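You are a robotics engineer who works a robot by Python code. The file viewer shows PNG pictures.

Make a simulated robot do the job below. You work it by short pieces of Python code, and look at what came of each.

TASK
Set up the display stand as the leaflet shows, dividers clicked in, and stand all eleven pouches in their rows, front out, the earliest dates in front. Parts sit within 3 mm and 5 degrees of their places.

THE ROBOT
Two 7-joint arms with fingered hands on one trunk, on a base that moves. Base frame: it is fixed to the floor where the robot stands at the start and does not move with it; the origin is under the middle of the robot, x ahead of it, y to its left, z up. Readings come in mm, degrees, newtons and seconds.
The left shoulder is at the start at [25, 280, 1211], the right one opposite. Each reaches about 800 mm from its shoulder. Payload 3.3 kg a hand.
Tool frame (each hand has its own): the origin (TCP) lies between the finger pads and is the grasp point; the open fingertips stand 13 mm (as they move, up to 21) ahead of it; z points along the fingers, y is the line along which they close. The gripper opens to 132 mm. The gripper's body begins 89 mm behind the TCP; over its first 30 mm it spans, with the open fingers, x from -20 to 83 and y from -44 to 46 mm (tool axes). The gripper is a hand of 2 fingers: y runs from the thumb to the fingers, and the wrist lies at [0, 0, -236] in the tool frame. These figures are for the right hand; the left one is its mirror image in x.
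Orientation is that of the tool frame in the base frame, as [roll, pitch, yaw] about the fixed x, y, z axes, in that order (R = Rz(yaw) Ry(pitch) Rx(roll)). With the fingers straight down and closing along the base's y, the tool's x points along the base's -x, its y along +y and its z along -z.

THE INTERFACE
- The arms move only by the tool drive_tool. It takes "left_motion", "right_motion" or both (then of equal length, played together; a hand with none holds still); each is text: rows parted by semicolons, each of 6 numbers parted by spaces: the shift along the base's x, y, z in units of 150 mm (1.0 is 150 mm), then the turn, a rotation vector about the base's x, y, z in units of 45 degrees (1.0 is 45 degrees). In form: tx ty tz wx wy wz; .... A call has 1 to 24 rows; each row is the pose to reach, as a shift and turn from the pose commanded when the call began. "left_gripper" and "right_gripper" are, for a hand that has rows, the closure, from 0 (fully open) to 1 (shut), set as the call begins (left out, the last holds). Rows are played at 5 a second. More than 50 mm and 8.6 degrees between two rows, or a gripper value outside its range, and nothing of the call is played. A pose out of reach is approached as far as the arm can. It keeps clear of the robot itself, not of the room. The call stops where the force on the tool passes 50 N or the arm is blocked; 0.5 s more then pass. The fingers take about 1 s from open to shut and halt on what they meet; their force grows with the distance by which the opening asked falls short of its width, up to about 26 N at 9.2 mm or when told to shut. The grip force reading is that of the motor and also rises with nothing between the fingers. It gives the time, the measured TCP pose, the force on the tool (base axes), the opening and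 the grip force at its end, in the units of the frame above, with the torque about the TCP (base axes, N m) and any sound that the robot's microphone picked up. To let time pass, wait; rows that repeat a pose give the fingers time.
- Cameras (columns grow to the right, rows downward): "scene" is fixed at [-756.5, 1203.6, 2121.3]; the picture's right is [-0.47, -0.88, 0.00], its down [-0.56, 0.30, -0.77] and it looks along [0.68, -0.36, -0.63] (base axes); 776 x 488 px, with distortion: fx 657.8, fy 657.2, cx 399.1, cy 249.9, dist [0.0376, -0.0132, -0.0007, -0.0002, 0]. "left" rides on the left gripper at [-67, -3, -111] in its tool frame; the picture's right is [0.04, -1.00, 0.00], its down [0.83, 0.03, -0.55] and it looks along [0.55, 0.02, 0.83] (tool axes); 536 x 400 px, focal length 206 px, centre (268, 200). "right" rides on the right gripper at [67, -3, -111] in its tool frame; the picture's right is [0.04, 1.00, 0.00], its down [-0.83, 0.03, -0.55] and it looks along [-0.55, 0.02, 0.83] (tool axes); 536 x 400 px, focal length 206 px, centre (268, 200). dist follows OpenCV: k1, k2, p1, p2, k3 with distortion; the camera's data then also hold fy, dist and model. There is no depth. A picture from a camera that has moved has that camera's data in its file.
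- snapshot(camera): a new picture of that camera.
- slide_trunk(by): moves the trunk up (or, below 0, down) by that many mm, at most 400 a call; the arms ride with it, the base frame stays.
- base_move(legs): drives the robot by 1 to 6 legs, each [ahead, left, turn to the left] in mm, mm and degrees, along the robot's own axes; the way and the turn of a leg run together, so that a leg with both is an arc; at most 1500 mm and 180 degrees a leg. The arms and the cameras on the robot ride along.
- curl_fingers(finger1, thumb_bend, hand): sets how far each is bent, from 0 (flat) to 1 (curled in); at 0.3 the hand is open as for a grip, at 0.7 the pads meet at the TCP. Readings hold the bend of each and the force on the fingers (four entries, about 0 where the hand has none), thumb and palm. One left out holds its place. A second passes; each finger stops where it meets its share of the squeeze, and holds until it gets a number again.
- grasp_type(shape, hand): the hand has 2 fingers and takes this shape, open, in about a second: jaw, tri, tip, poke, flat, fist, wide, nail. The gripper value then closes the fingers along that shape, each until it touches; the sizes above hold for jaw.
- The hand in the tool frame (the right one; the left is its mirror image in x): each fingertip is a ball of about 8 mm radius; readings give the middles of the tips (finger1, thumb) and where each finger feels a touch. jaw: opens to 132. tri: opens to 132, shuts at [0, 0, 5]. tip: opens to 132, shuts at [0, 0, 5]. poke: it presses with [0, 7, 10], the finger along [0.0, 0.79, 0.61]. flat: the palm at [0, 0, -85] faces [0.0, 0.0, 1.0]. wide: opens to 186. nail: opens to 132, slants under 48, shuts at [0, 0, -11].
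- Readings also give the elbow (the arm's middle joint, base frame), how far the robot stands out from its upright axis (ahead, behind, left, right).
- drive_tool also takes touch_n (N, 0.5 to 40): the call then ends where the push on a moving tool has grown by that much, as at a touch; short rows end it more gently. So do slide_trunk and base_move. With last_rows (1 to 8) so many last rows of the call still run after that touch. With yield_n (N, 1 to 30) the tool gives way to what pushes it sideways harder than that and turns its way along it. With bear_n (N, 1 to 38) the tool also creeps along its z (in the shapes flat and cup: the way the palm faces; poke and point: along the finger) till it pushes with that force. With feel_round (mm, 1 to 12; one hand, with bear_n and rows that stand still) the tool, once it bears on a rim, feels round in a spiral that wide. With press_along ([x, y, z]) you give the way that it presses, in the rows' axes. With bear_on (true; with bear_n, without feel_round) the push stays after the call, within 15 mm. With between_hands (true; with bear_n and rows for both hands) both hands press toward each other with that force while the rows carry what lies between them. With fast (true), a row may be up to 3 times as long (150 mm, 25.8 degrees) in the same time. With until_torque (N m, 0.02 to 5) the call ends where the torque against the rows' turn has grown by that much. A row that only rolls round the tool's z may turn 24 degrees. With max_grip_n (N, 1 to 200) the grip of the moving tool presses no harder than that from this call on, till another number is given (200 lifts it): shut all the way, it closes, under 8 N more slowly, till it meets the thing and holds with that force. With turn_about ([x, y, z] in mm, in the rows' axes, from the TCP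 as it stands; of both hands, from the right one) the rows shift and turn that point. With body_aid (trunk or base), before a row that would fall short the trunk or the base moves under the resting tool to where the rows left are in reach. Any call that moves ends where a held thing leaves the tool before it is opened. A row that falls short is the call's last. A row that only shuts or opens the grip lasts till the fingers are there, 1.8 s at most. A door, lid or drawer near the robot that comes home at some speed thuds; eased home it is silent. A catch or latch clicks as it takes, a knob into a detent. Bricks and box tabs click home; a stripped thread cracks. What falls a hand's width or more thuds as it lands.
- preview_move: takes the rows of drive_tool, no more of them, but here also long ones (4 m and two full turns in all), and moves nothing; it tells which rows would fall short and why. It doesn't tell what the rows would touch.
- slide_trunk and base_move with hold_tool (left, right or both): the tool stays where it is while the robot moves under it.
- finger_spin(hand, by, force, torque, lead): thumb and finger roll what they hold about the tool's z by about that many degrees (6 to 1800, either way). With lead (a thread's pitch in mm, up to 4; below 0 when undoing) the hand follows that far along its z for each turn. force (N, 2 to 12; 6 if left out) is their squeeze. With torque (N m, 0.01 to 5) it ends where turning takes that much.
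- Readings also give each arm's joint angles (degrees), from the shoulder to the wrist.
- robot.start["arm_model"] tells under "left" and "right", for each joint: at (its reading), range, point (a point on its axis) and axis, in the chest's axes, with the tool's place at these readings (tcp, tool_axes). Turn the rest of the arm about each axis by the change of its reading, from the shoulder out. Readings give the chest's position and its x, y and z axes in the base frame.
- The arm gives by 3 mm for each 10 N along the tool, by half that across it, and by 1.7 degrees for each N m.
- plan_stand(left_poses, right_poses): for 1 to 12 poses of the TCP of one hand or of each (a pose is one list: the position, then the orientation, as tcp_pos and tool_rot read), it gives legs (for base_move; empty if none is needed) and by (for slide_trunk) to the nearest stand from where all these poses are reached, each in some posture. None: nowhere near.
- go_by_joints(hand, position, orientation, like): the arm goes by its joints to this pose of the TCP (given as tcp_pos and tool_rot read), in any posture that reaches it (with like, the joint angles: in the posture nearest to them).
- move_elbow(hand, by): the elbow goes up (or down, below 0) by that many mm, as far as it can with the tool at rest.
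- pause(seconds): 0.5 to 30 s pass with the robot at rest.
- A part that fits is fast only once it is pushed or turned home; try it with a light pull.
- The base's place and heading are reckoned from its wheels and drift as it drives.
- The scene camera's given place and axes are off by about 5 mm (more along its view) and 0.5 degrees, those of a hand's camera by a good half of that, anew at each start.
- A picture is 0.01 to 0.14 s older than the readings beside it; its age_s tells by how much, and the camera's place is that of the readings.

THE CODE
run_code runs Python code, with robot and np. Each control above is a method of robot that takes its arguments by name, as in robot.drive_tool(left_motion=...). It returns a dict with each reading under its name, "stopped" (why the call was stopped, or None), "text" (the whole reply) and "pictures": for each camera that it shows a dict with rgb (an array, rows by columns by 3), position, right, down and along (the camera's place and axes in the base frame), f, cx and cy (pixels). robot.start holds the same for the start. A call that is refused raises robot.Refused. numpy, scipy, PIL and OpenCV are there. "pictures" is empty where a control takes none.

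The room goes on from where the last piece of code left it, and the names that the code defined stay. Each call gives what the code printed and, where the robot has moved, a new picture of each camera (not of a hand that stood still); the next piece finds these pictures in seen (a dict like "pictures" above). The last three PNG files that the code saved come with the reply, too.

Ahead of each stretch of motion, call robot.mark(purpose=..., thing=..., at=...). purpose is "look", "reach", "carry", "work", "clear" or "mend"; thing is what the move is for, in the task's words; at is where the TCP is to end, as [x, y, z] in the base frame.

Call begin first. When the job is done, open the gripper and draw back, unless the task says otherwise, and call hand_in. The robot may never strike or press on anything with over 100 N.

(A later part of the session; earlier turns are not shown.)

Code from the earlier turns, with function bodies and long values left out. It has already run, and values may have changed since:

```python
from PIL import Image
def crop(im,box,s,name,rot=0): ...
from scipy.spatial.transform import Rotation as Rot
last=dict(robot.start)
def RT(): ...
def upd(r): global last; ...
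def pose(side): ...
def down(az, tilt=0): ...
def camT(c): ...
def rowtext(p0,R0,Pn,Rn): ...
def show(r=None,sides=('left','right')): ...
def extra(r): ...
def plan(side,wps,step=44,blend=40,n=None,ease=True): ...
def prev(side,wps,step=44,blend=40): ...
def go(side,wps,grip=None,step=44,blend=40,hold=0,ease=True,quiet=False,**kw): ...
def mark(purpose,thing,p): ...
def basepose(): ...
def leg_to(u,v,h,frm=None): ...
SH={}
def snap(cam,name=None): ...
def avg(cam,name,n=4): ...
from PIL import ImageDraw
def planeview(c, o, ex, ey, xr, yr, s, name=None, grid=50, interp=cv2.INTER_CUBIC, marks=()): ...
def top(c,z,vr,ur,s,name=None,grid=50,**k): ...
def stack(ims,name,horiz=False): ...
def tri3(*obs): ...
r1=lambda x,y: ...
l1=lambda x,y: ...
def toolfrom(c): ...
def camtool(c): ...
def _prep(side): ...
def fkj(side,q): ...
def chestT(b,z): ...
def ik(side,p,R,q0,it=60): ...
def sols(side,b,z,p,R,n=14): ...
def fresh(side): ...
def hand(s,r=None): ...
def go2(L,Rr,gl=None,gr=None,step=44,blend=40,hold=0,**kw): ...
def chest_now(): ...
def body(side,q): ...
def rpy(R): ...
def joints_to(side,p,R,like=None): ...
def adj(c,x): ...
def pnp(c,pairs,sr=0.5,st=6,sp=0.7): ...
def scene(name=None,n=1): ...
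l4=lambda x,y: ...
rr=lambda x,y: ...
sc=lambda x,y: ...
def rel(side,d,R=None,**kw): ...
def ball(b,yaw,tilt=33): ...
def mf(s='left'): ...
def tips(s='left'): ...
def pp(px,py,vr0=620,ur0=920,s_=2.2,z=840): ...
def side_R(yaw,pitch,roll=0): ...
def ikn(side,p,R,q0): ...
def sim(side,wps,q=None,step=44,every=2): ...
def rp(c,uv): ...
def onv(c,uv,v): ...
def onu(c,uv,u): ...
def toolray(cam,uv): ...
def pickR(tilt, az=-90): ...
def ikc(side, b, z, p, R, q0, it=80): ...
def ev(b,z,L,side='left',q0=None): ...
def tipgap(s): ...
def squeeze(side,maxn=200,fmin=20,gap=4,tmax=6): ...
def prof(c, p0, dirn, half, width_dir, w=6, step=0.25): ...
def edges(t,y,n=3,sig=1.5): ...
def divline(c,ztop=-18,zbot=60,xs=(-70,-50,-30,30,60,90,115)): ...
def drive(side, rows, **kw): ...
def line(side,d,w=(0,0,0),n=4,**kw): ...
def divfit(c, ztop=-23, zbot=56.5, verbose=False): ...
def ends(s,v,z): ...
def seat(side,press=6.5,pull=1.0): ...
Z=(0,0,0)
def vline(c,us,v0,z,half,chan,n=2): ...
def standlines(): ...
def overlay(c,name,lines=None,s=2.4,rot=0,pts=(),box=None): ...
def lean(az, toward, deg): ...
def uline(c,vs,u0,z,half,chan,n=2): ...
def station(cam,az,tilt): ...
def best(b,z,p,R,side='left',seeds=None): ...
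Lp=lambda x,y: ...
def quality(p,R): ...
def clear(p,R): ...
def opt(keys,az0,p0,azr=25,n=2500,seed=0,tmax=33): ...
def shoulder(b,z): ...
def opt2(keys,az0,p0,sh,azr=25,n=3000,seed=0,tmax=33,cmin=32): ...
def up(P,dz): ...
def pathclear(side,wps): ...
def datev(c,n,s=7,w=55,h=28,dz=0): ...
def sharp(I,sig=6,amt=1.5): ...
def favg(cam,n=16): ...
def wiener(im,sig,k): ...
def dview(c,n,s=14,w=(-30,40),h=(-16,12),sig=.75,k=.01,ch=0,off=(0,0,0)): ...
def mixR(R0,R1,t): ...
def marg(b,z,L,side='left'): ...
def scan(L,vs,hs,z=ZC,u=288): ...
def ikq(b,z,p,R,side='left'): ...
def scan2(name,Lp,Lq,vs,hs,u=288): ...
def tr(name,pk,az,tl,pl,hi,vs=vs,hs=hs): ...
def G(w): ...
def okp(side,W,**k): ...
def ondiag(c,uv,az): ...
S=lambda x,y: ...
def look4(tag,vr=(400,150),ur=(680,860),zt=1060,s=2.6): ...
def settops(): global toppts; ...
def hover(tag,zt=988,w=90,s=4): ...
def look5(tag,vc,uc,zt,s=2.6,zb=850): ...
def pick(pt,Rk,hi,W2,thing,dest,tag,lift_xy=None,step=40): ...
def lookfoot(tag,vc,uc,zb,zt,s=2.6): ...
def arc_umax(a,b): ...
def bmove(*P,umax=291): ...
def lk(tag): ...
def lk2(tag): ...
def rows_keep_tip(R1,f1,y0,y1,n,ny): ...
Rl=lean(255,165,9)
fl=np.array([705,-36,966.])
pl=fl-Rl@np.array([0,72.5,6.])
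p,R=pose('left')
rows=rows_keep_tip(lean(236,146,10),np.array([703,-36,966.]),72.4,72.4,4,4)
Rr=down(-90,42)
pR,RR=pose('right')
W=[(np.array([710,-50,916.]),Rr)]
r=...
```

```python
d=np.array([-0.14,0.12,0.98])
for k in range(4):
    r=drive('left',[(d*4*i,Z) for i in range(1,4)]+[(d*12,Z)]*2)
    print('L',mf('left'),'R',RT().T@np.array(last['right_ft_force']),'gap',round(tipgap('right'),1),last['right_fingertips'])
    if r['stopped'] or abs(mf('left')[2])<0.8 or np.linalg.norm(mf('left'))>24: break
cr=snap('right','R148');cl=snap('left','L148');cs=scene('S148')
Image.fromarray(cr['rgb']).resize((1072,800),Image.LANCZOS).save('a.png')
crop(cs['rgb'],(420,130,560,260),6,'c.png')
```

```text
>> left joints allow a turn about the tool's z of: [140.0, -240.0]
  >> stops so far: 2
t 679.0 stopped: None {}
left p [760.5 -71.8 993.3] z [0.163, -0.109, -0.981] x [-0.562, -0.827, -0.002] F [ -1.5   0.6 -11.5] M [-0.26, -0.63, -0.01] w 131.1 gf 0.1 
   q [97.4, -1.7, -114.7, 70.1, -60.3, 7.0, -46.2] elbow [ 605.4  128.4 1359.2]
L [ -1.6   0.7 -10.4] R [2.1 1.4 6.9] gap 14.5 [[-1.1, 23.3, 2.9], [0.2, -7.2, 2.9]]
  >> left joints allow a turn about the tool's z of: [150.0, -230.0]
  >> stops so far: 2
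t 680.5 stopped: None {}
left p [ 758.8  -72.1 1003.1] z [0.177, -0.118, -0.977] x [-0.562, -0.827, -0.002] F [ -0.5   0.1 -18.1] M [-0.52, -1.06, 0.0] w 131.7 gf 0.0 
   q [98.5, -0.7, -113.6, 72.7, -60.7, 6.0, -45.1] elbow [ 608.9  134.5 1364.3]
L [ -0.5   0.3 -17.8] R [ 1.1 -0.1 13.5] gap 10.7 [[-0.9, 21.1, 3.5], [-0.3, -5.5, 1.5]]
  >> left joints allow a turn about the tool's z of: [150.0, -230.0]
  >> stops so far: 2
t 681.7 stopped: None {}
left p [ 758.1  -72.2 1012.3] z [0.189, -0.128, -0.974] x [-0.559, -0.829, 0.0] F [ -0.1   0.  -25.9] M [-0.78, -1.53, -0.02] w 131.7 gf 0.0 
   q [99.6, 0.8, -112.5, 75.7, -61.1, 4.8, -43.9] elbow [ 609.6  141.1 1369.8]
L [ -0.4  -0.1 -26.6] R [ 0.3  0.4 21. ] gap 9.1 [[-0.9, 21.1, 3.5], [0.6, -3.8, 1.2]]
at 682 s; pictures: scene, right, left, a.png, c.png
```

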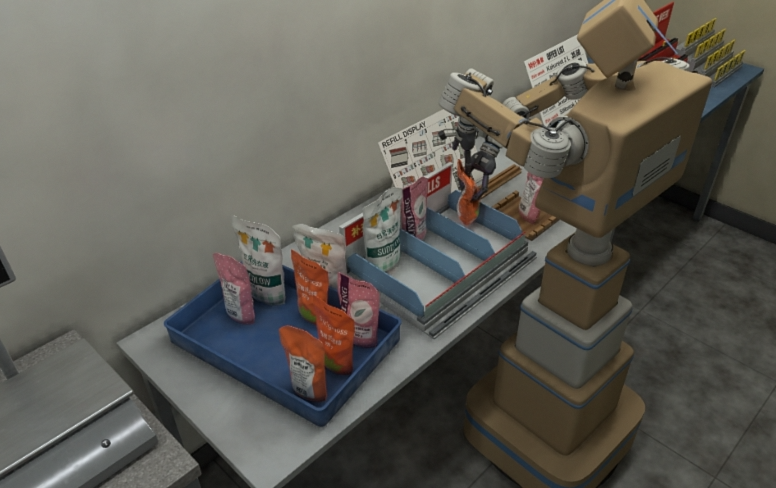

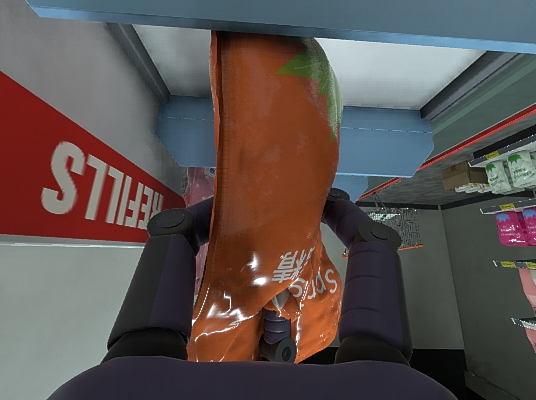

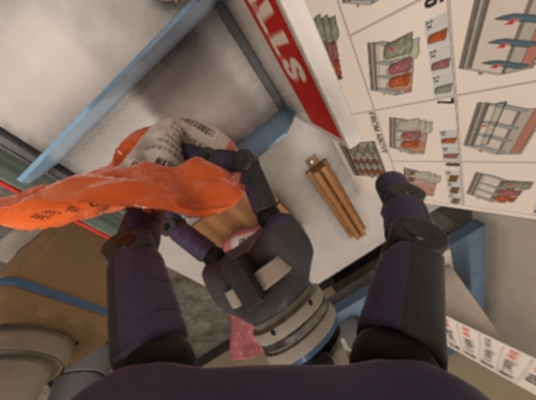

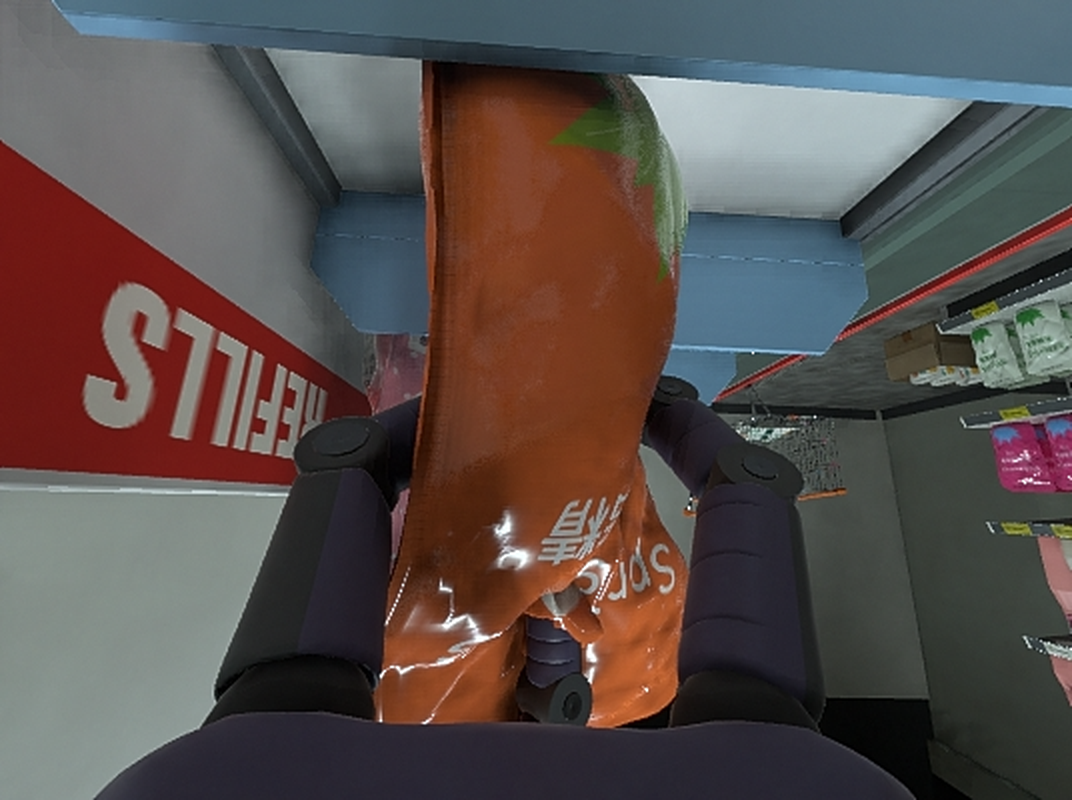

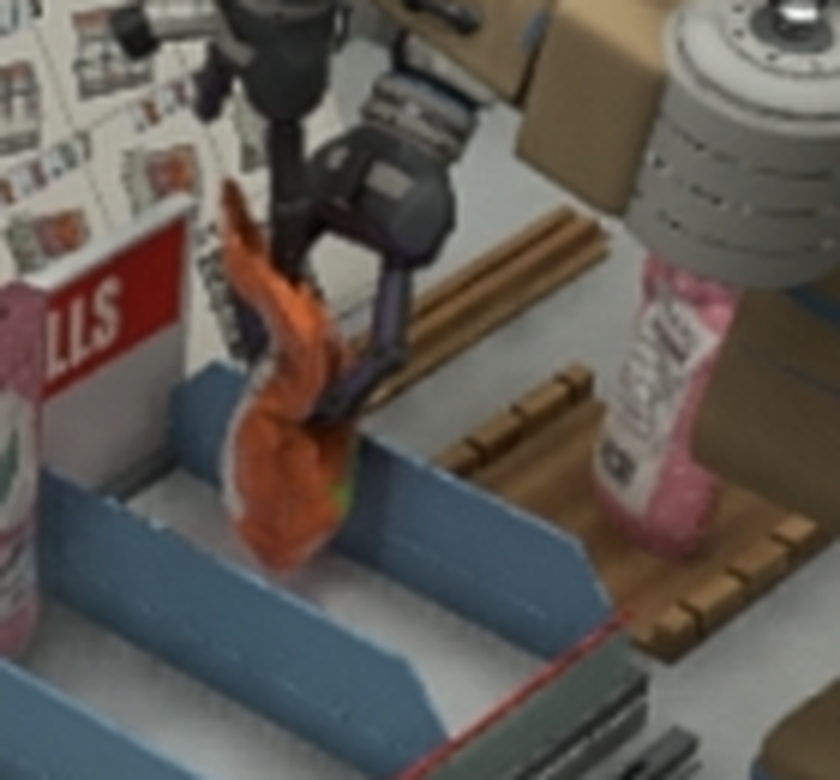

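```python
r=robot.pause(seconds=0.5); upd(r)
print(r['text'])
```

```text
clock: 685.0
left_tcp_pos: [743.8, 165.4, 1012.7]
left_tool_rot: [-166.6, 0.1, -106.0]
left_ft_force: [1.0, -0.8, -24.7]
left_mean force: [1.11, -1.42, -26.14]
left_ft_torque: [-0.34, -1.84, 0.08]
left_gripper_width: 131.6
left_finger_force: 0.0
left_shape: jaw
left_bend: [0.3, 0.3]
left_finger forces: [0.1, 0.0, 0.0, 0.1, 0.1, 0.1]
left_fingertips: [[0.4, 74.4, 4.6], [0.1, -74.4, 4.5]]
left_joint angles: [99.6, 1.0, -112.4, 75.9, -61.0, 4.6, -43.7]
left_elbow: [536.3, 320.8, 1371.6]
right_tcp_pos: [688.7, 177.3, 924.1]
right_tool_rot: [-180.0, 42.8, -71.7]
right_ft_force: [-2.1, 1.0, 20.8]
right_mean force: [-0.98, 1.66, 20.82]
right_ft_torque: [-0.05, 0.2, 0.0]
right_gripper_width: 20.3
right_finger_force: 18.0
right_shape: jaw
right_bend: [0.62, 0.71]
right_finger forces: [0.0, 0.0, 0.1, 0.1, 0.0, 0.1]
right_fingertips: [[0.5, 22.3, 2.9], [-0.3, -3.2, 0.8]]
right_joint angles: [76.0, 1.1, -114.7, 60.3, -23.3, 20.0, -24.6]
right_elbow: [658.6, -185.8, 1251.0]
trunk travel left (down, up): [-616.0, 145.0]
robot x, y, heading: [303.1, -7.8, 14.9]
stands out: [550.0, 308.0, 342.0, 342.0]
chest position: [307.8, -5.4, 1333.1]
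chest axes: [[0.9665, 0.2566, -0.0087], [-0.2566, 0.9665, -0.0002], [0.0084, 0.0024, 1.0]]
stops so far: 2
at 685 s; pictures: scene
```

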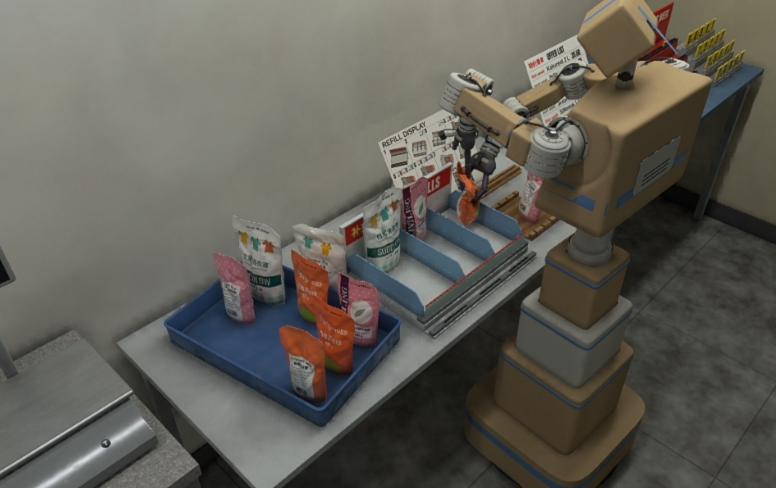

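```python
show(); print(tips('left'),tips('right'))
cl=avg('left','L149',3); cr=avg('right','R149',3); cs=scene('S149',4)
Image.fromarray(cl['rgb']).resize((1072,800),Image.LANCZOS).save('l.png')
Image.fromarray(cr['rgb']).resize((1072,800),Image.LANCZOS).save('r.png')
crop(cs['rgb'],(410,110,540,250),7,'s.png')
```

```text
t 685.0 stopped: None {}
left p [ 758.5  -72.5 1012.7] z [0.193, -0.128, -0.973] x [-0.559, -0.829, -0.002] F [  0.7  -1.1 -24.7] M [-0.89, -1.64, 0.08] w 131.6 gf 0.0 
   q [99.6, 1.0, -112.4, 75.9, -61.0, 4.6, -43.7] elbow [ 609.2  139.4 1371.6]
right p [709.8 -44.2 924.1] z [-0.004, 0.679, -0.734] x [0.004, -0.734, -0.679] F [-1.7  1.6 20.8] M [0.01, 0.21, 0.0] w 20.3 gf 18.0 
   q [76.0, 1.1, -114.7, 60.3, -23.3, 20.0, -24.6] elbow [ 569.  -380.2 1251. ]
[array([699.2, -33. , 991. ]), array([ 819.3, -113.7, 1025.6])] [array([687.5, -42.7, 921.6]), array([713. , -43.4, 923.7])]
at 688 s; pictures: l.png, r.png, s.png
```

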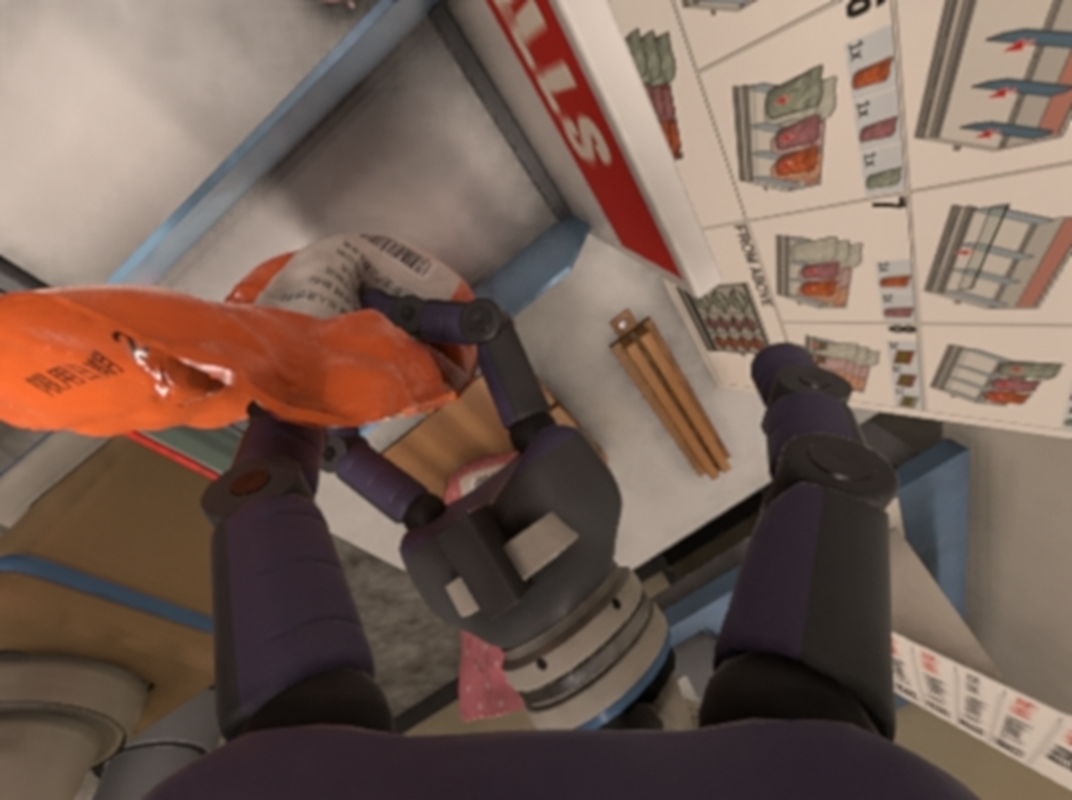

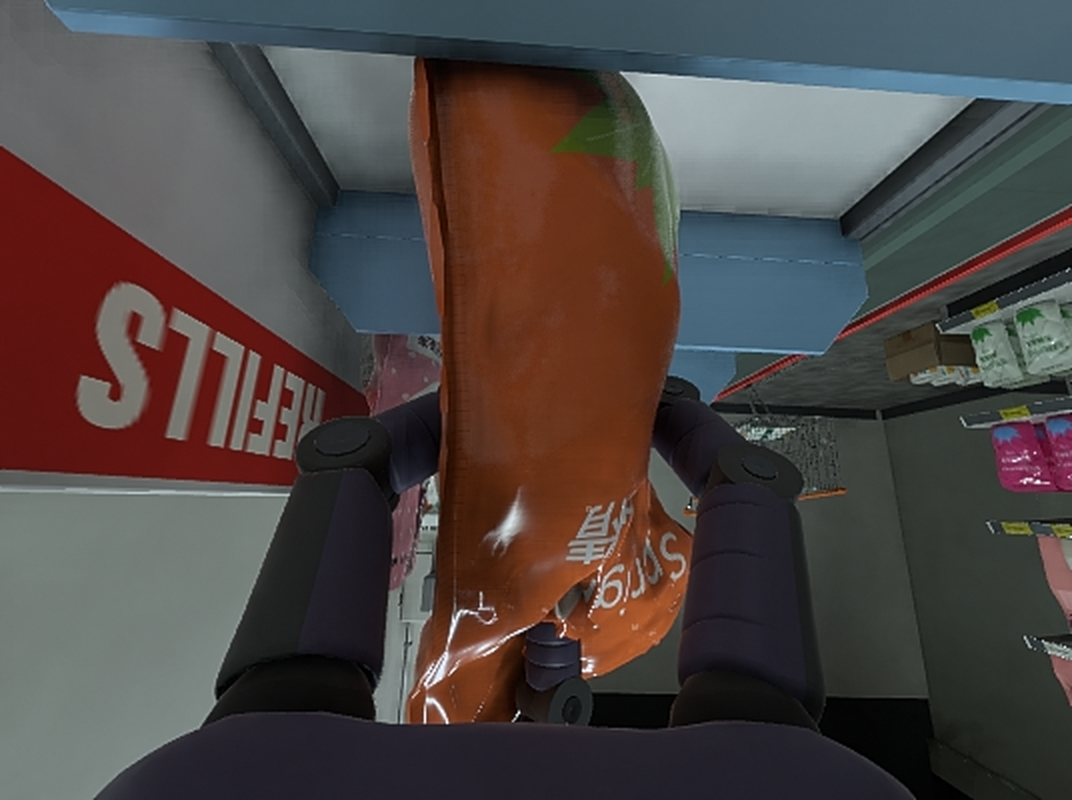

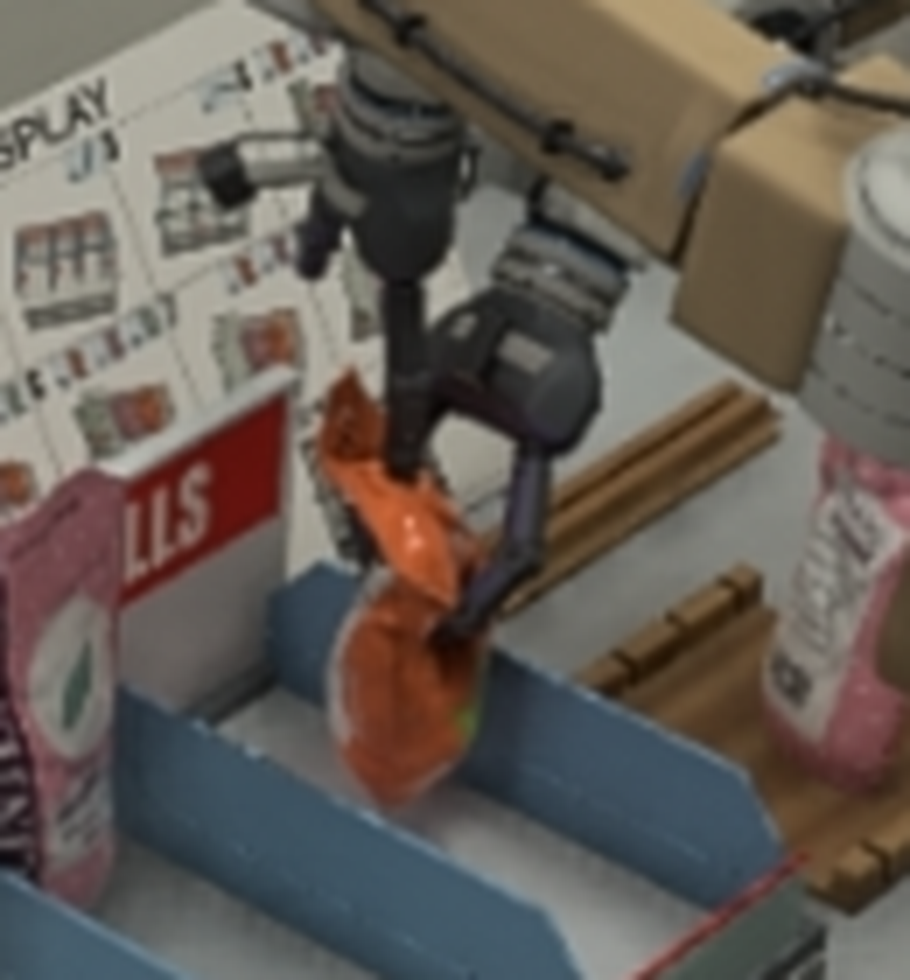

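```python
import inspect
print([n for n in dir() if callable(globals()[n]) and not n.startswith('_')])
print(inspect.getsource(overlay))
p,R=pose('left');t=tips('left')[0]
def pj(c,P):
    d=np.array(P)-c['position'];return np.array([c['cx']+c['f']*d@c['right']/(d@c['along']),c['cy']+c['f']*d@c['down']/(d@c['along'])])
for k in (0,10,20,30,40,50):
    print(k,pj(cr,t-k*R[:,2]),pj(cl,t-k*R[:,2]))
im=np.clip((cr['rgb']/255.)**0.6*255,0,255).astype(np.uint8)
crop(im,(220,250,350,375),8,'r.png')
im=np.clip((cl['rgb']/255.)**0.8*255,0,255).astype(np.uint8)
crop(im,(0,120,250,290),4.5,'l.png')
```

```text
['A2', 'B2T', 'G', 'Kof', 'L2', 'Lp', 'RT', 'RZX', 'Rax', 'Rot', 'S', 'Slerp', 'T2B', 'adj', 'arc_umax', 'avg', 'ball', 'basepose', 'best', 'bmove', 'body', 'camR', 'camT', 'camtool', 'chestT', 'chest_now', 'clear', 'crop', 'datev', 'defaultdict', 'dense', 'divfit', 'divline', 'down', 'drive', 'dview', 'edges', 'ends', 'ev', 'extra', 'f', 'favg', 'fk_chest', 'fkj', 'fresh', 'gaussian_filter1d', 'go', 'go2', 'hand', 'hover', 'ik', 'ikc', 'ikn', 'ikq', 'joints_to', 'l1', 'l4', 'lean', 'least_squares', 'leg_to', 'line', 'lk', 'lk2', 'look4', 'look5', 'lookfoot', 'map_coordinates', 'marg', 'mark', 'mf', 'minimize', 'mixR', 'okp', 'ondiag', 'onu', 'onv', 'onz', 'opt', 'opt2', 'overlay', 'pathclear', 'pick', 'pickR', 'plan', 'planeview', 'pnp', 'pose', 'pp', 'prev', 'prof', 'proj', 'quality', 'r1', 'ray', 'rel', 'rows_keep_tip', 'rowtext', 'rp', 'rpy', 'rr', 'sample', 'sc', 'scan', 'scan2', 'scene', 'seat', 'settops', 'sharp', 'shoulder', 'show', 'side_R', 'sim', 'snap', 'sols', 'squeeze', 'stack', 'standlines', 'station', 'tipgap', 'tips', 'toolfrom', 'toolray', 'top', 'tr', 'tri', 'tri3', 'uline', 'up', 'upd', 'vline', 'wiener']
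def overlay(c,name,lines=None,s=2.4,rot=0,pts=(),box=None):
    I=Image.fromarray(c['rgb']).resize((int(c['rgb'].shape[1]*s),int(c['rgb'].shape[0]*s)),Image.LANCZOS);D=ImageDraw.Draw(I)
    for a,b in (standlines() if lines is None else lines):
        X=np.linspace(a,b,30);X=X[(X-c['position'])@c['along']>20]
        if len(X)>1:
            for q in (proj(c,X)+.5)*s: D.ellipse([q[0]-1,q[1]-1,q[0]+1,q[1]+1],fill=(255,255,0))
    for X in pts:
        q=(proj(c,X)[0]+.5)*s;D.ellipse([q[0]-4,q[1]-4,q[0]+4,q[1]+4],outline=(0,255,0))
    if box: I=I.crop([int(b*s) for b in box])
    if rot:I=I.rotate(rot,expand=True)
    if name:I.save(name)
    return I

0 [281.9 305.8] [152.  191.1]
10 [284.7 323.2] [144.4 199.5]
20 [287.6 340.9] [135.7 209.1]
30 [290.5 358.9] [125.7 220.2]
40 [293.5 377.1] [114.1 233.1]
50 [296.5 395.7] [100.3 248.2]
at 688 s; pictures: r.png, l.png
```

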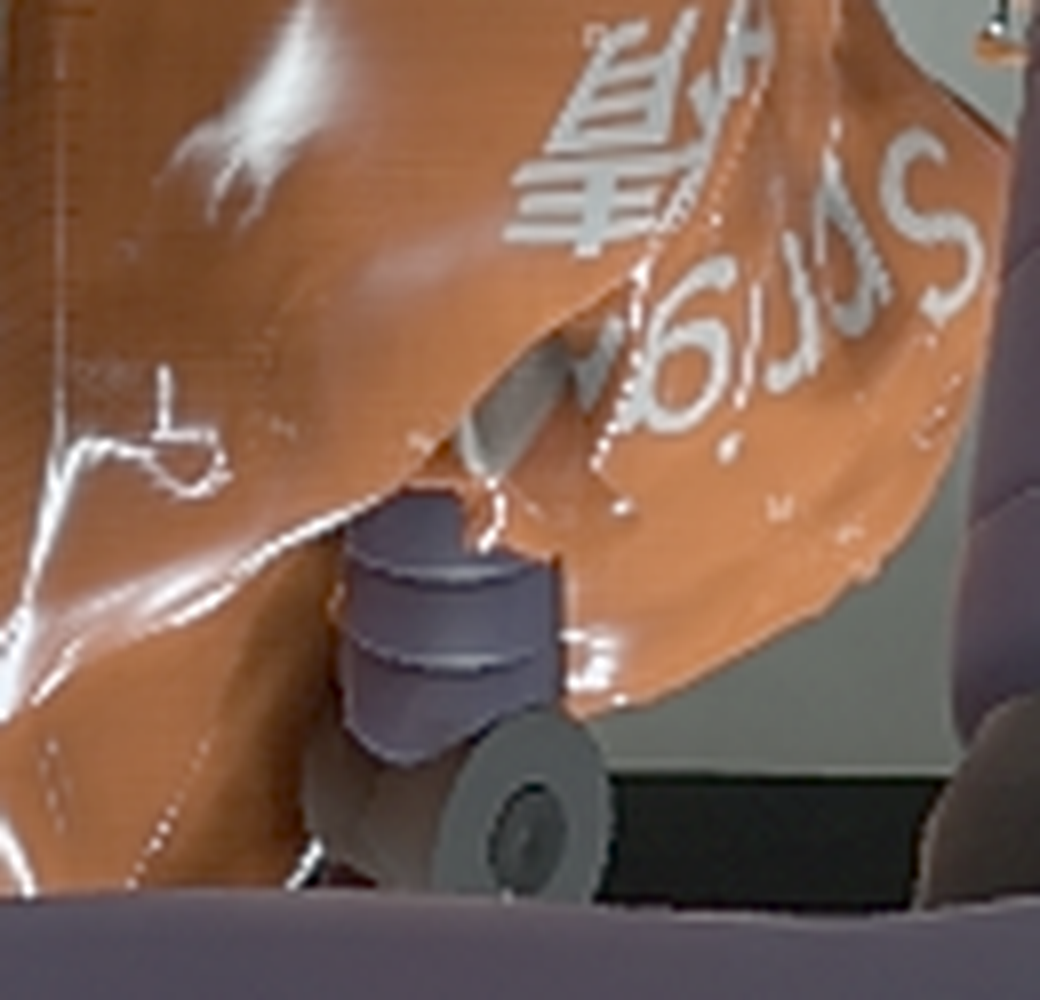

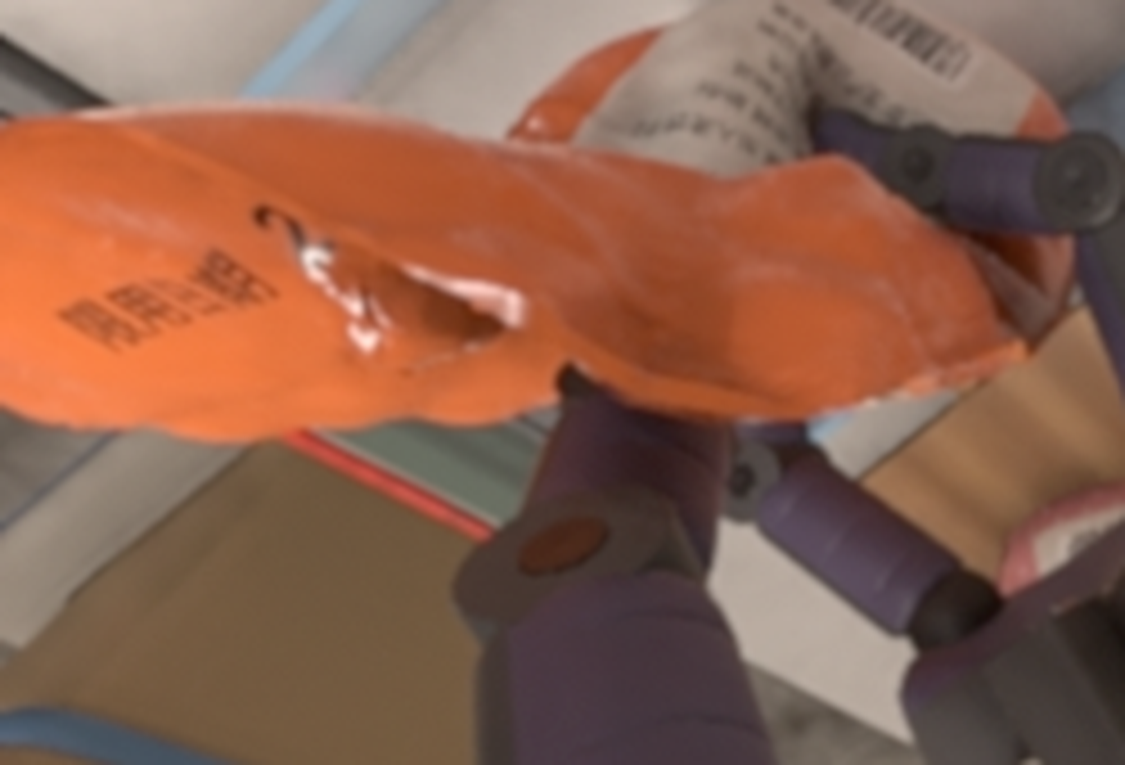

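```python
p,R=pose('left');d=np.array([-0.14,0.12,0.98])
mark('mend','orange pouch',p+10*d)
r=drive('left',[(d*k,Z) for k in (2.5,5,7.5,10,10,10,10,10)])
print(mf('left'),mf('right'),tipgap('right'));show(sides=('right',));hand('left')
cr=avg('right','R150',2)
im=np.clip((cr['rgb']/255.)**0.6*255,0,255).astype(np.uint8)
crop(im,(180,200,390,375),5,'r.png')
```

```text
>> left joints allow a turn about the tool's z of: [150.0, -230.0]
  >> stops so far: 2
t 690.3 stopped: None {}
left p [ 758.3  -71.  1021.5] z [0.203, -0.138, -0.969] x [-0.558, -0.83, 0.002] F [  1.2  -2.4 -33.3] M [-1.09, -2.01, 0.05] w 131.7 gf 0.1 
   q [100.5, 2.2, -111.5, 78.3, -61.3, 3.7, -42.7] elbow [ 606.5  148.3 1374. ]
[  0.7  -1.6 -32.9] [-0.6  2.5 27.4] 9.060127693210188
t 690.3 stopped: None {}
right p [709.5 -43.2 926.8] z [-0.007, 0.683, -0.73] x [0.005, -0.73, -0.683] F [-0.7  2.1 28.4] M [0.05, 0.34, 0.04] w 20.2 gf 18.6 
   q [76.3, 1.3, -114.5, 60.6, -23.3, 20.2, -24.5] elbow [ 571.7 -378.  1252.5]
{'ft_force': [1.9, -1.9, -33.3], 'mean force': [1.16, -1.33, -32.91], 'ft_torque': [-0.41, -2.25, 0.05], 'gripper_width': 131.7, 'finger_force': 0.1, 'shape': 'jaw', 'bend': [0.3, 0.3], 'finger forces': [0.0, 0.1, 0.0, 0.1, 0.1, 0.1], 'fingertips': [[-0.1, 72.8, 6.6], [0.6, -74.6, 3.7]]}
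at 691 s; pictures: scene, right, left, r.png
```

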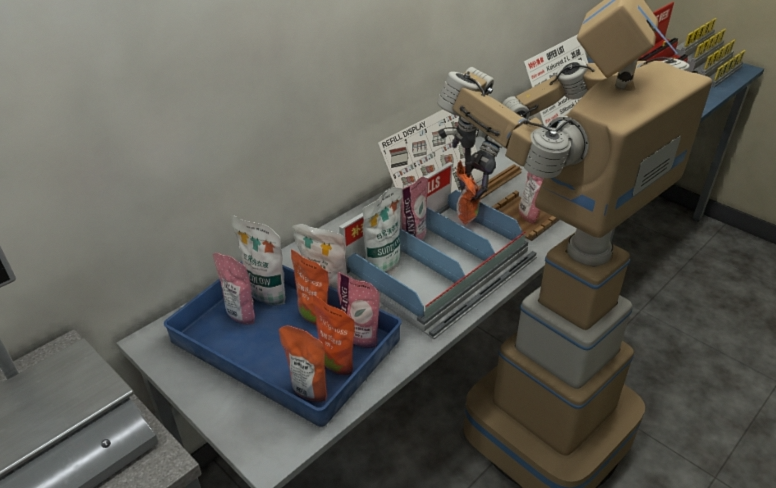

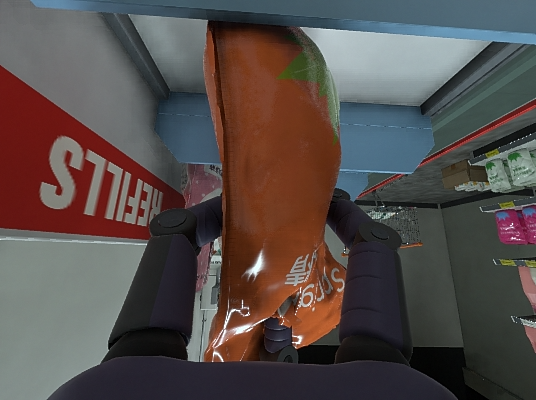

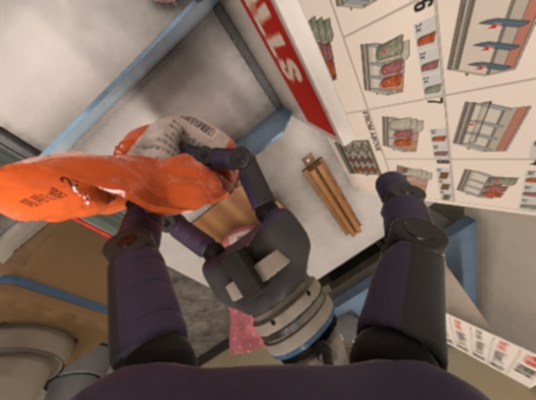

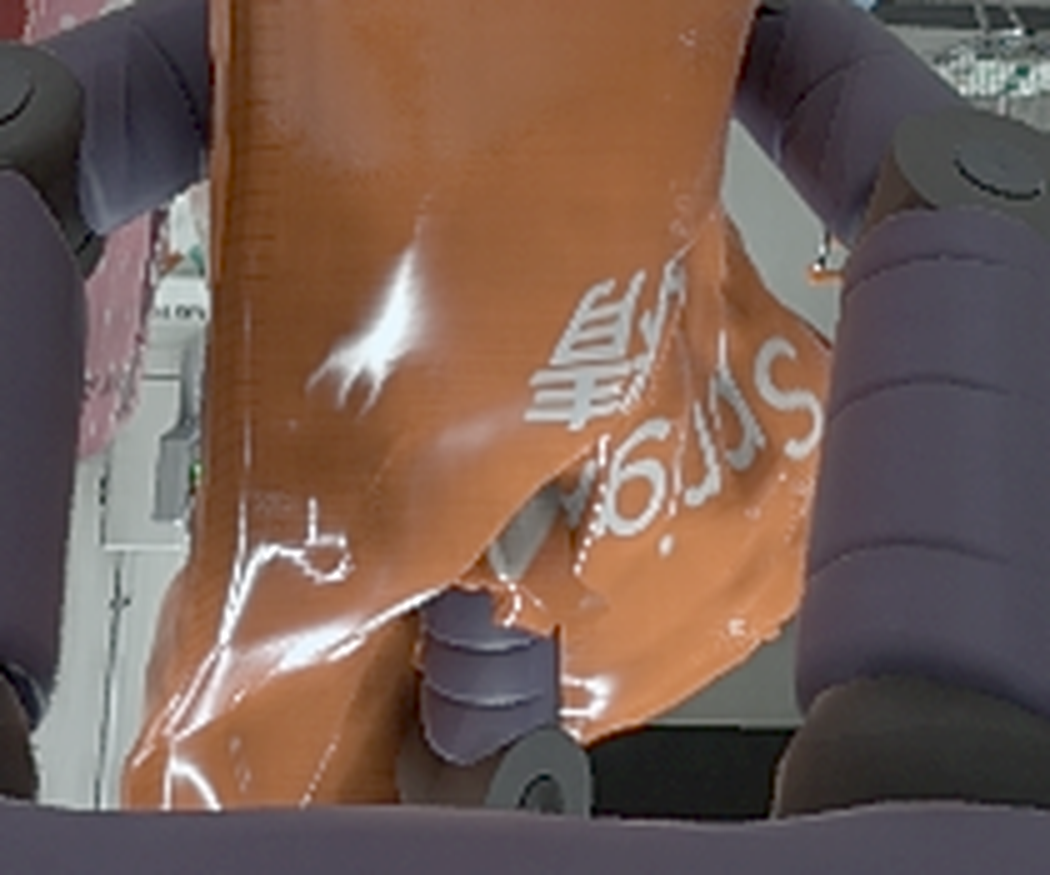

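```python
def g(c,gam=0.7): return np.clip((c['rgb']/255.)**gam*255,0,255).astype(np.uint8)
ims=[]
for k in ['L138a','L139','L140','L141','L142','L143','L144','L146','L147']:
    I=Image.fromarray(g(SH[k])).crop((60,60,420,340)).resize((540,420),Image.LANCZOS);ImageDraw.Draw(I).text((5,5),k,fill=(255,255,0));ims.append(I)
stack([stack(ims[i:i+3],'t.png',True) for i in (0,3,6)],'l.png')
ims=[]
for k in ['R145','R146','R147','R148']:
    I=Image.fromarray(g(SH[k],0.6)).resize((804,600),Image.LANCZOS);ImageDraw.Draw(I).text((5,5),k,fill=(255,255,0));ims.append(I)
stack([stack(ims[i:i+2],'t.png',True) for i in (0,2)],'r.png')
ims=[]
for k in ['S139','S140','S141','S142','S143','S144','S146','S147']:
    I=Image.fromarray(g(SH[k],0.7)).crop((430,120,510,240)).resize((400,600),Image.LANCZOS);ImageDraw.Draw(I).text((5,5),k,fill=(255,255,0));ims.append(I)
O=stack([stack(ims[i:i+4],'t.png',True) for i in (0,4)],'s.png')
import os;os.remove('t.png')
Image.open('l.png').save('l.png');Image.open('r.png').save('r.png');O.save('s.png')
```

```text
at 691 s; pictures: l.png, r.png, s.png
```

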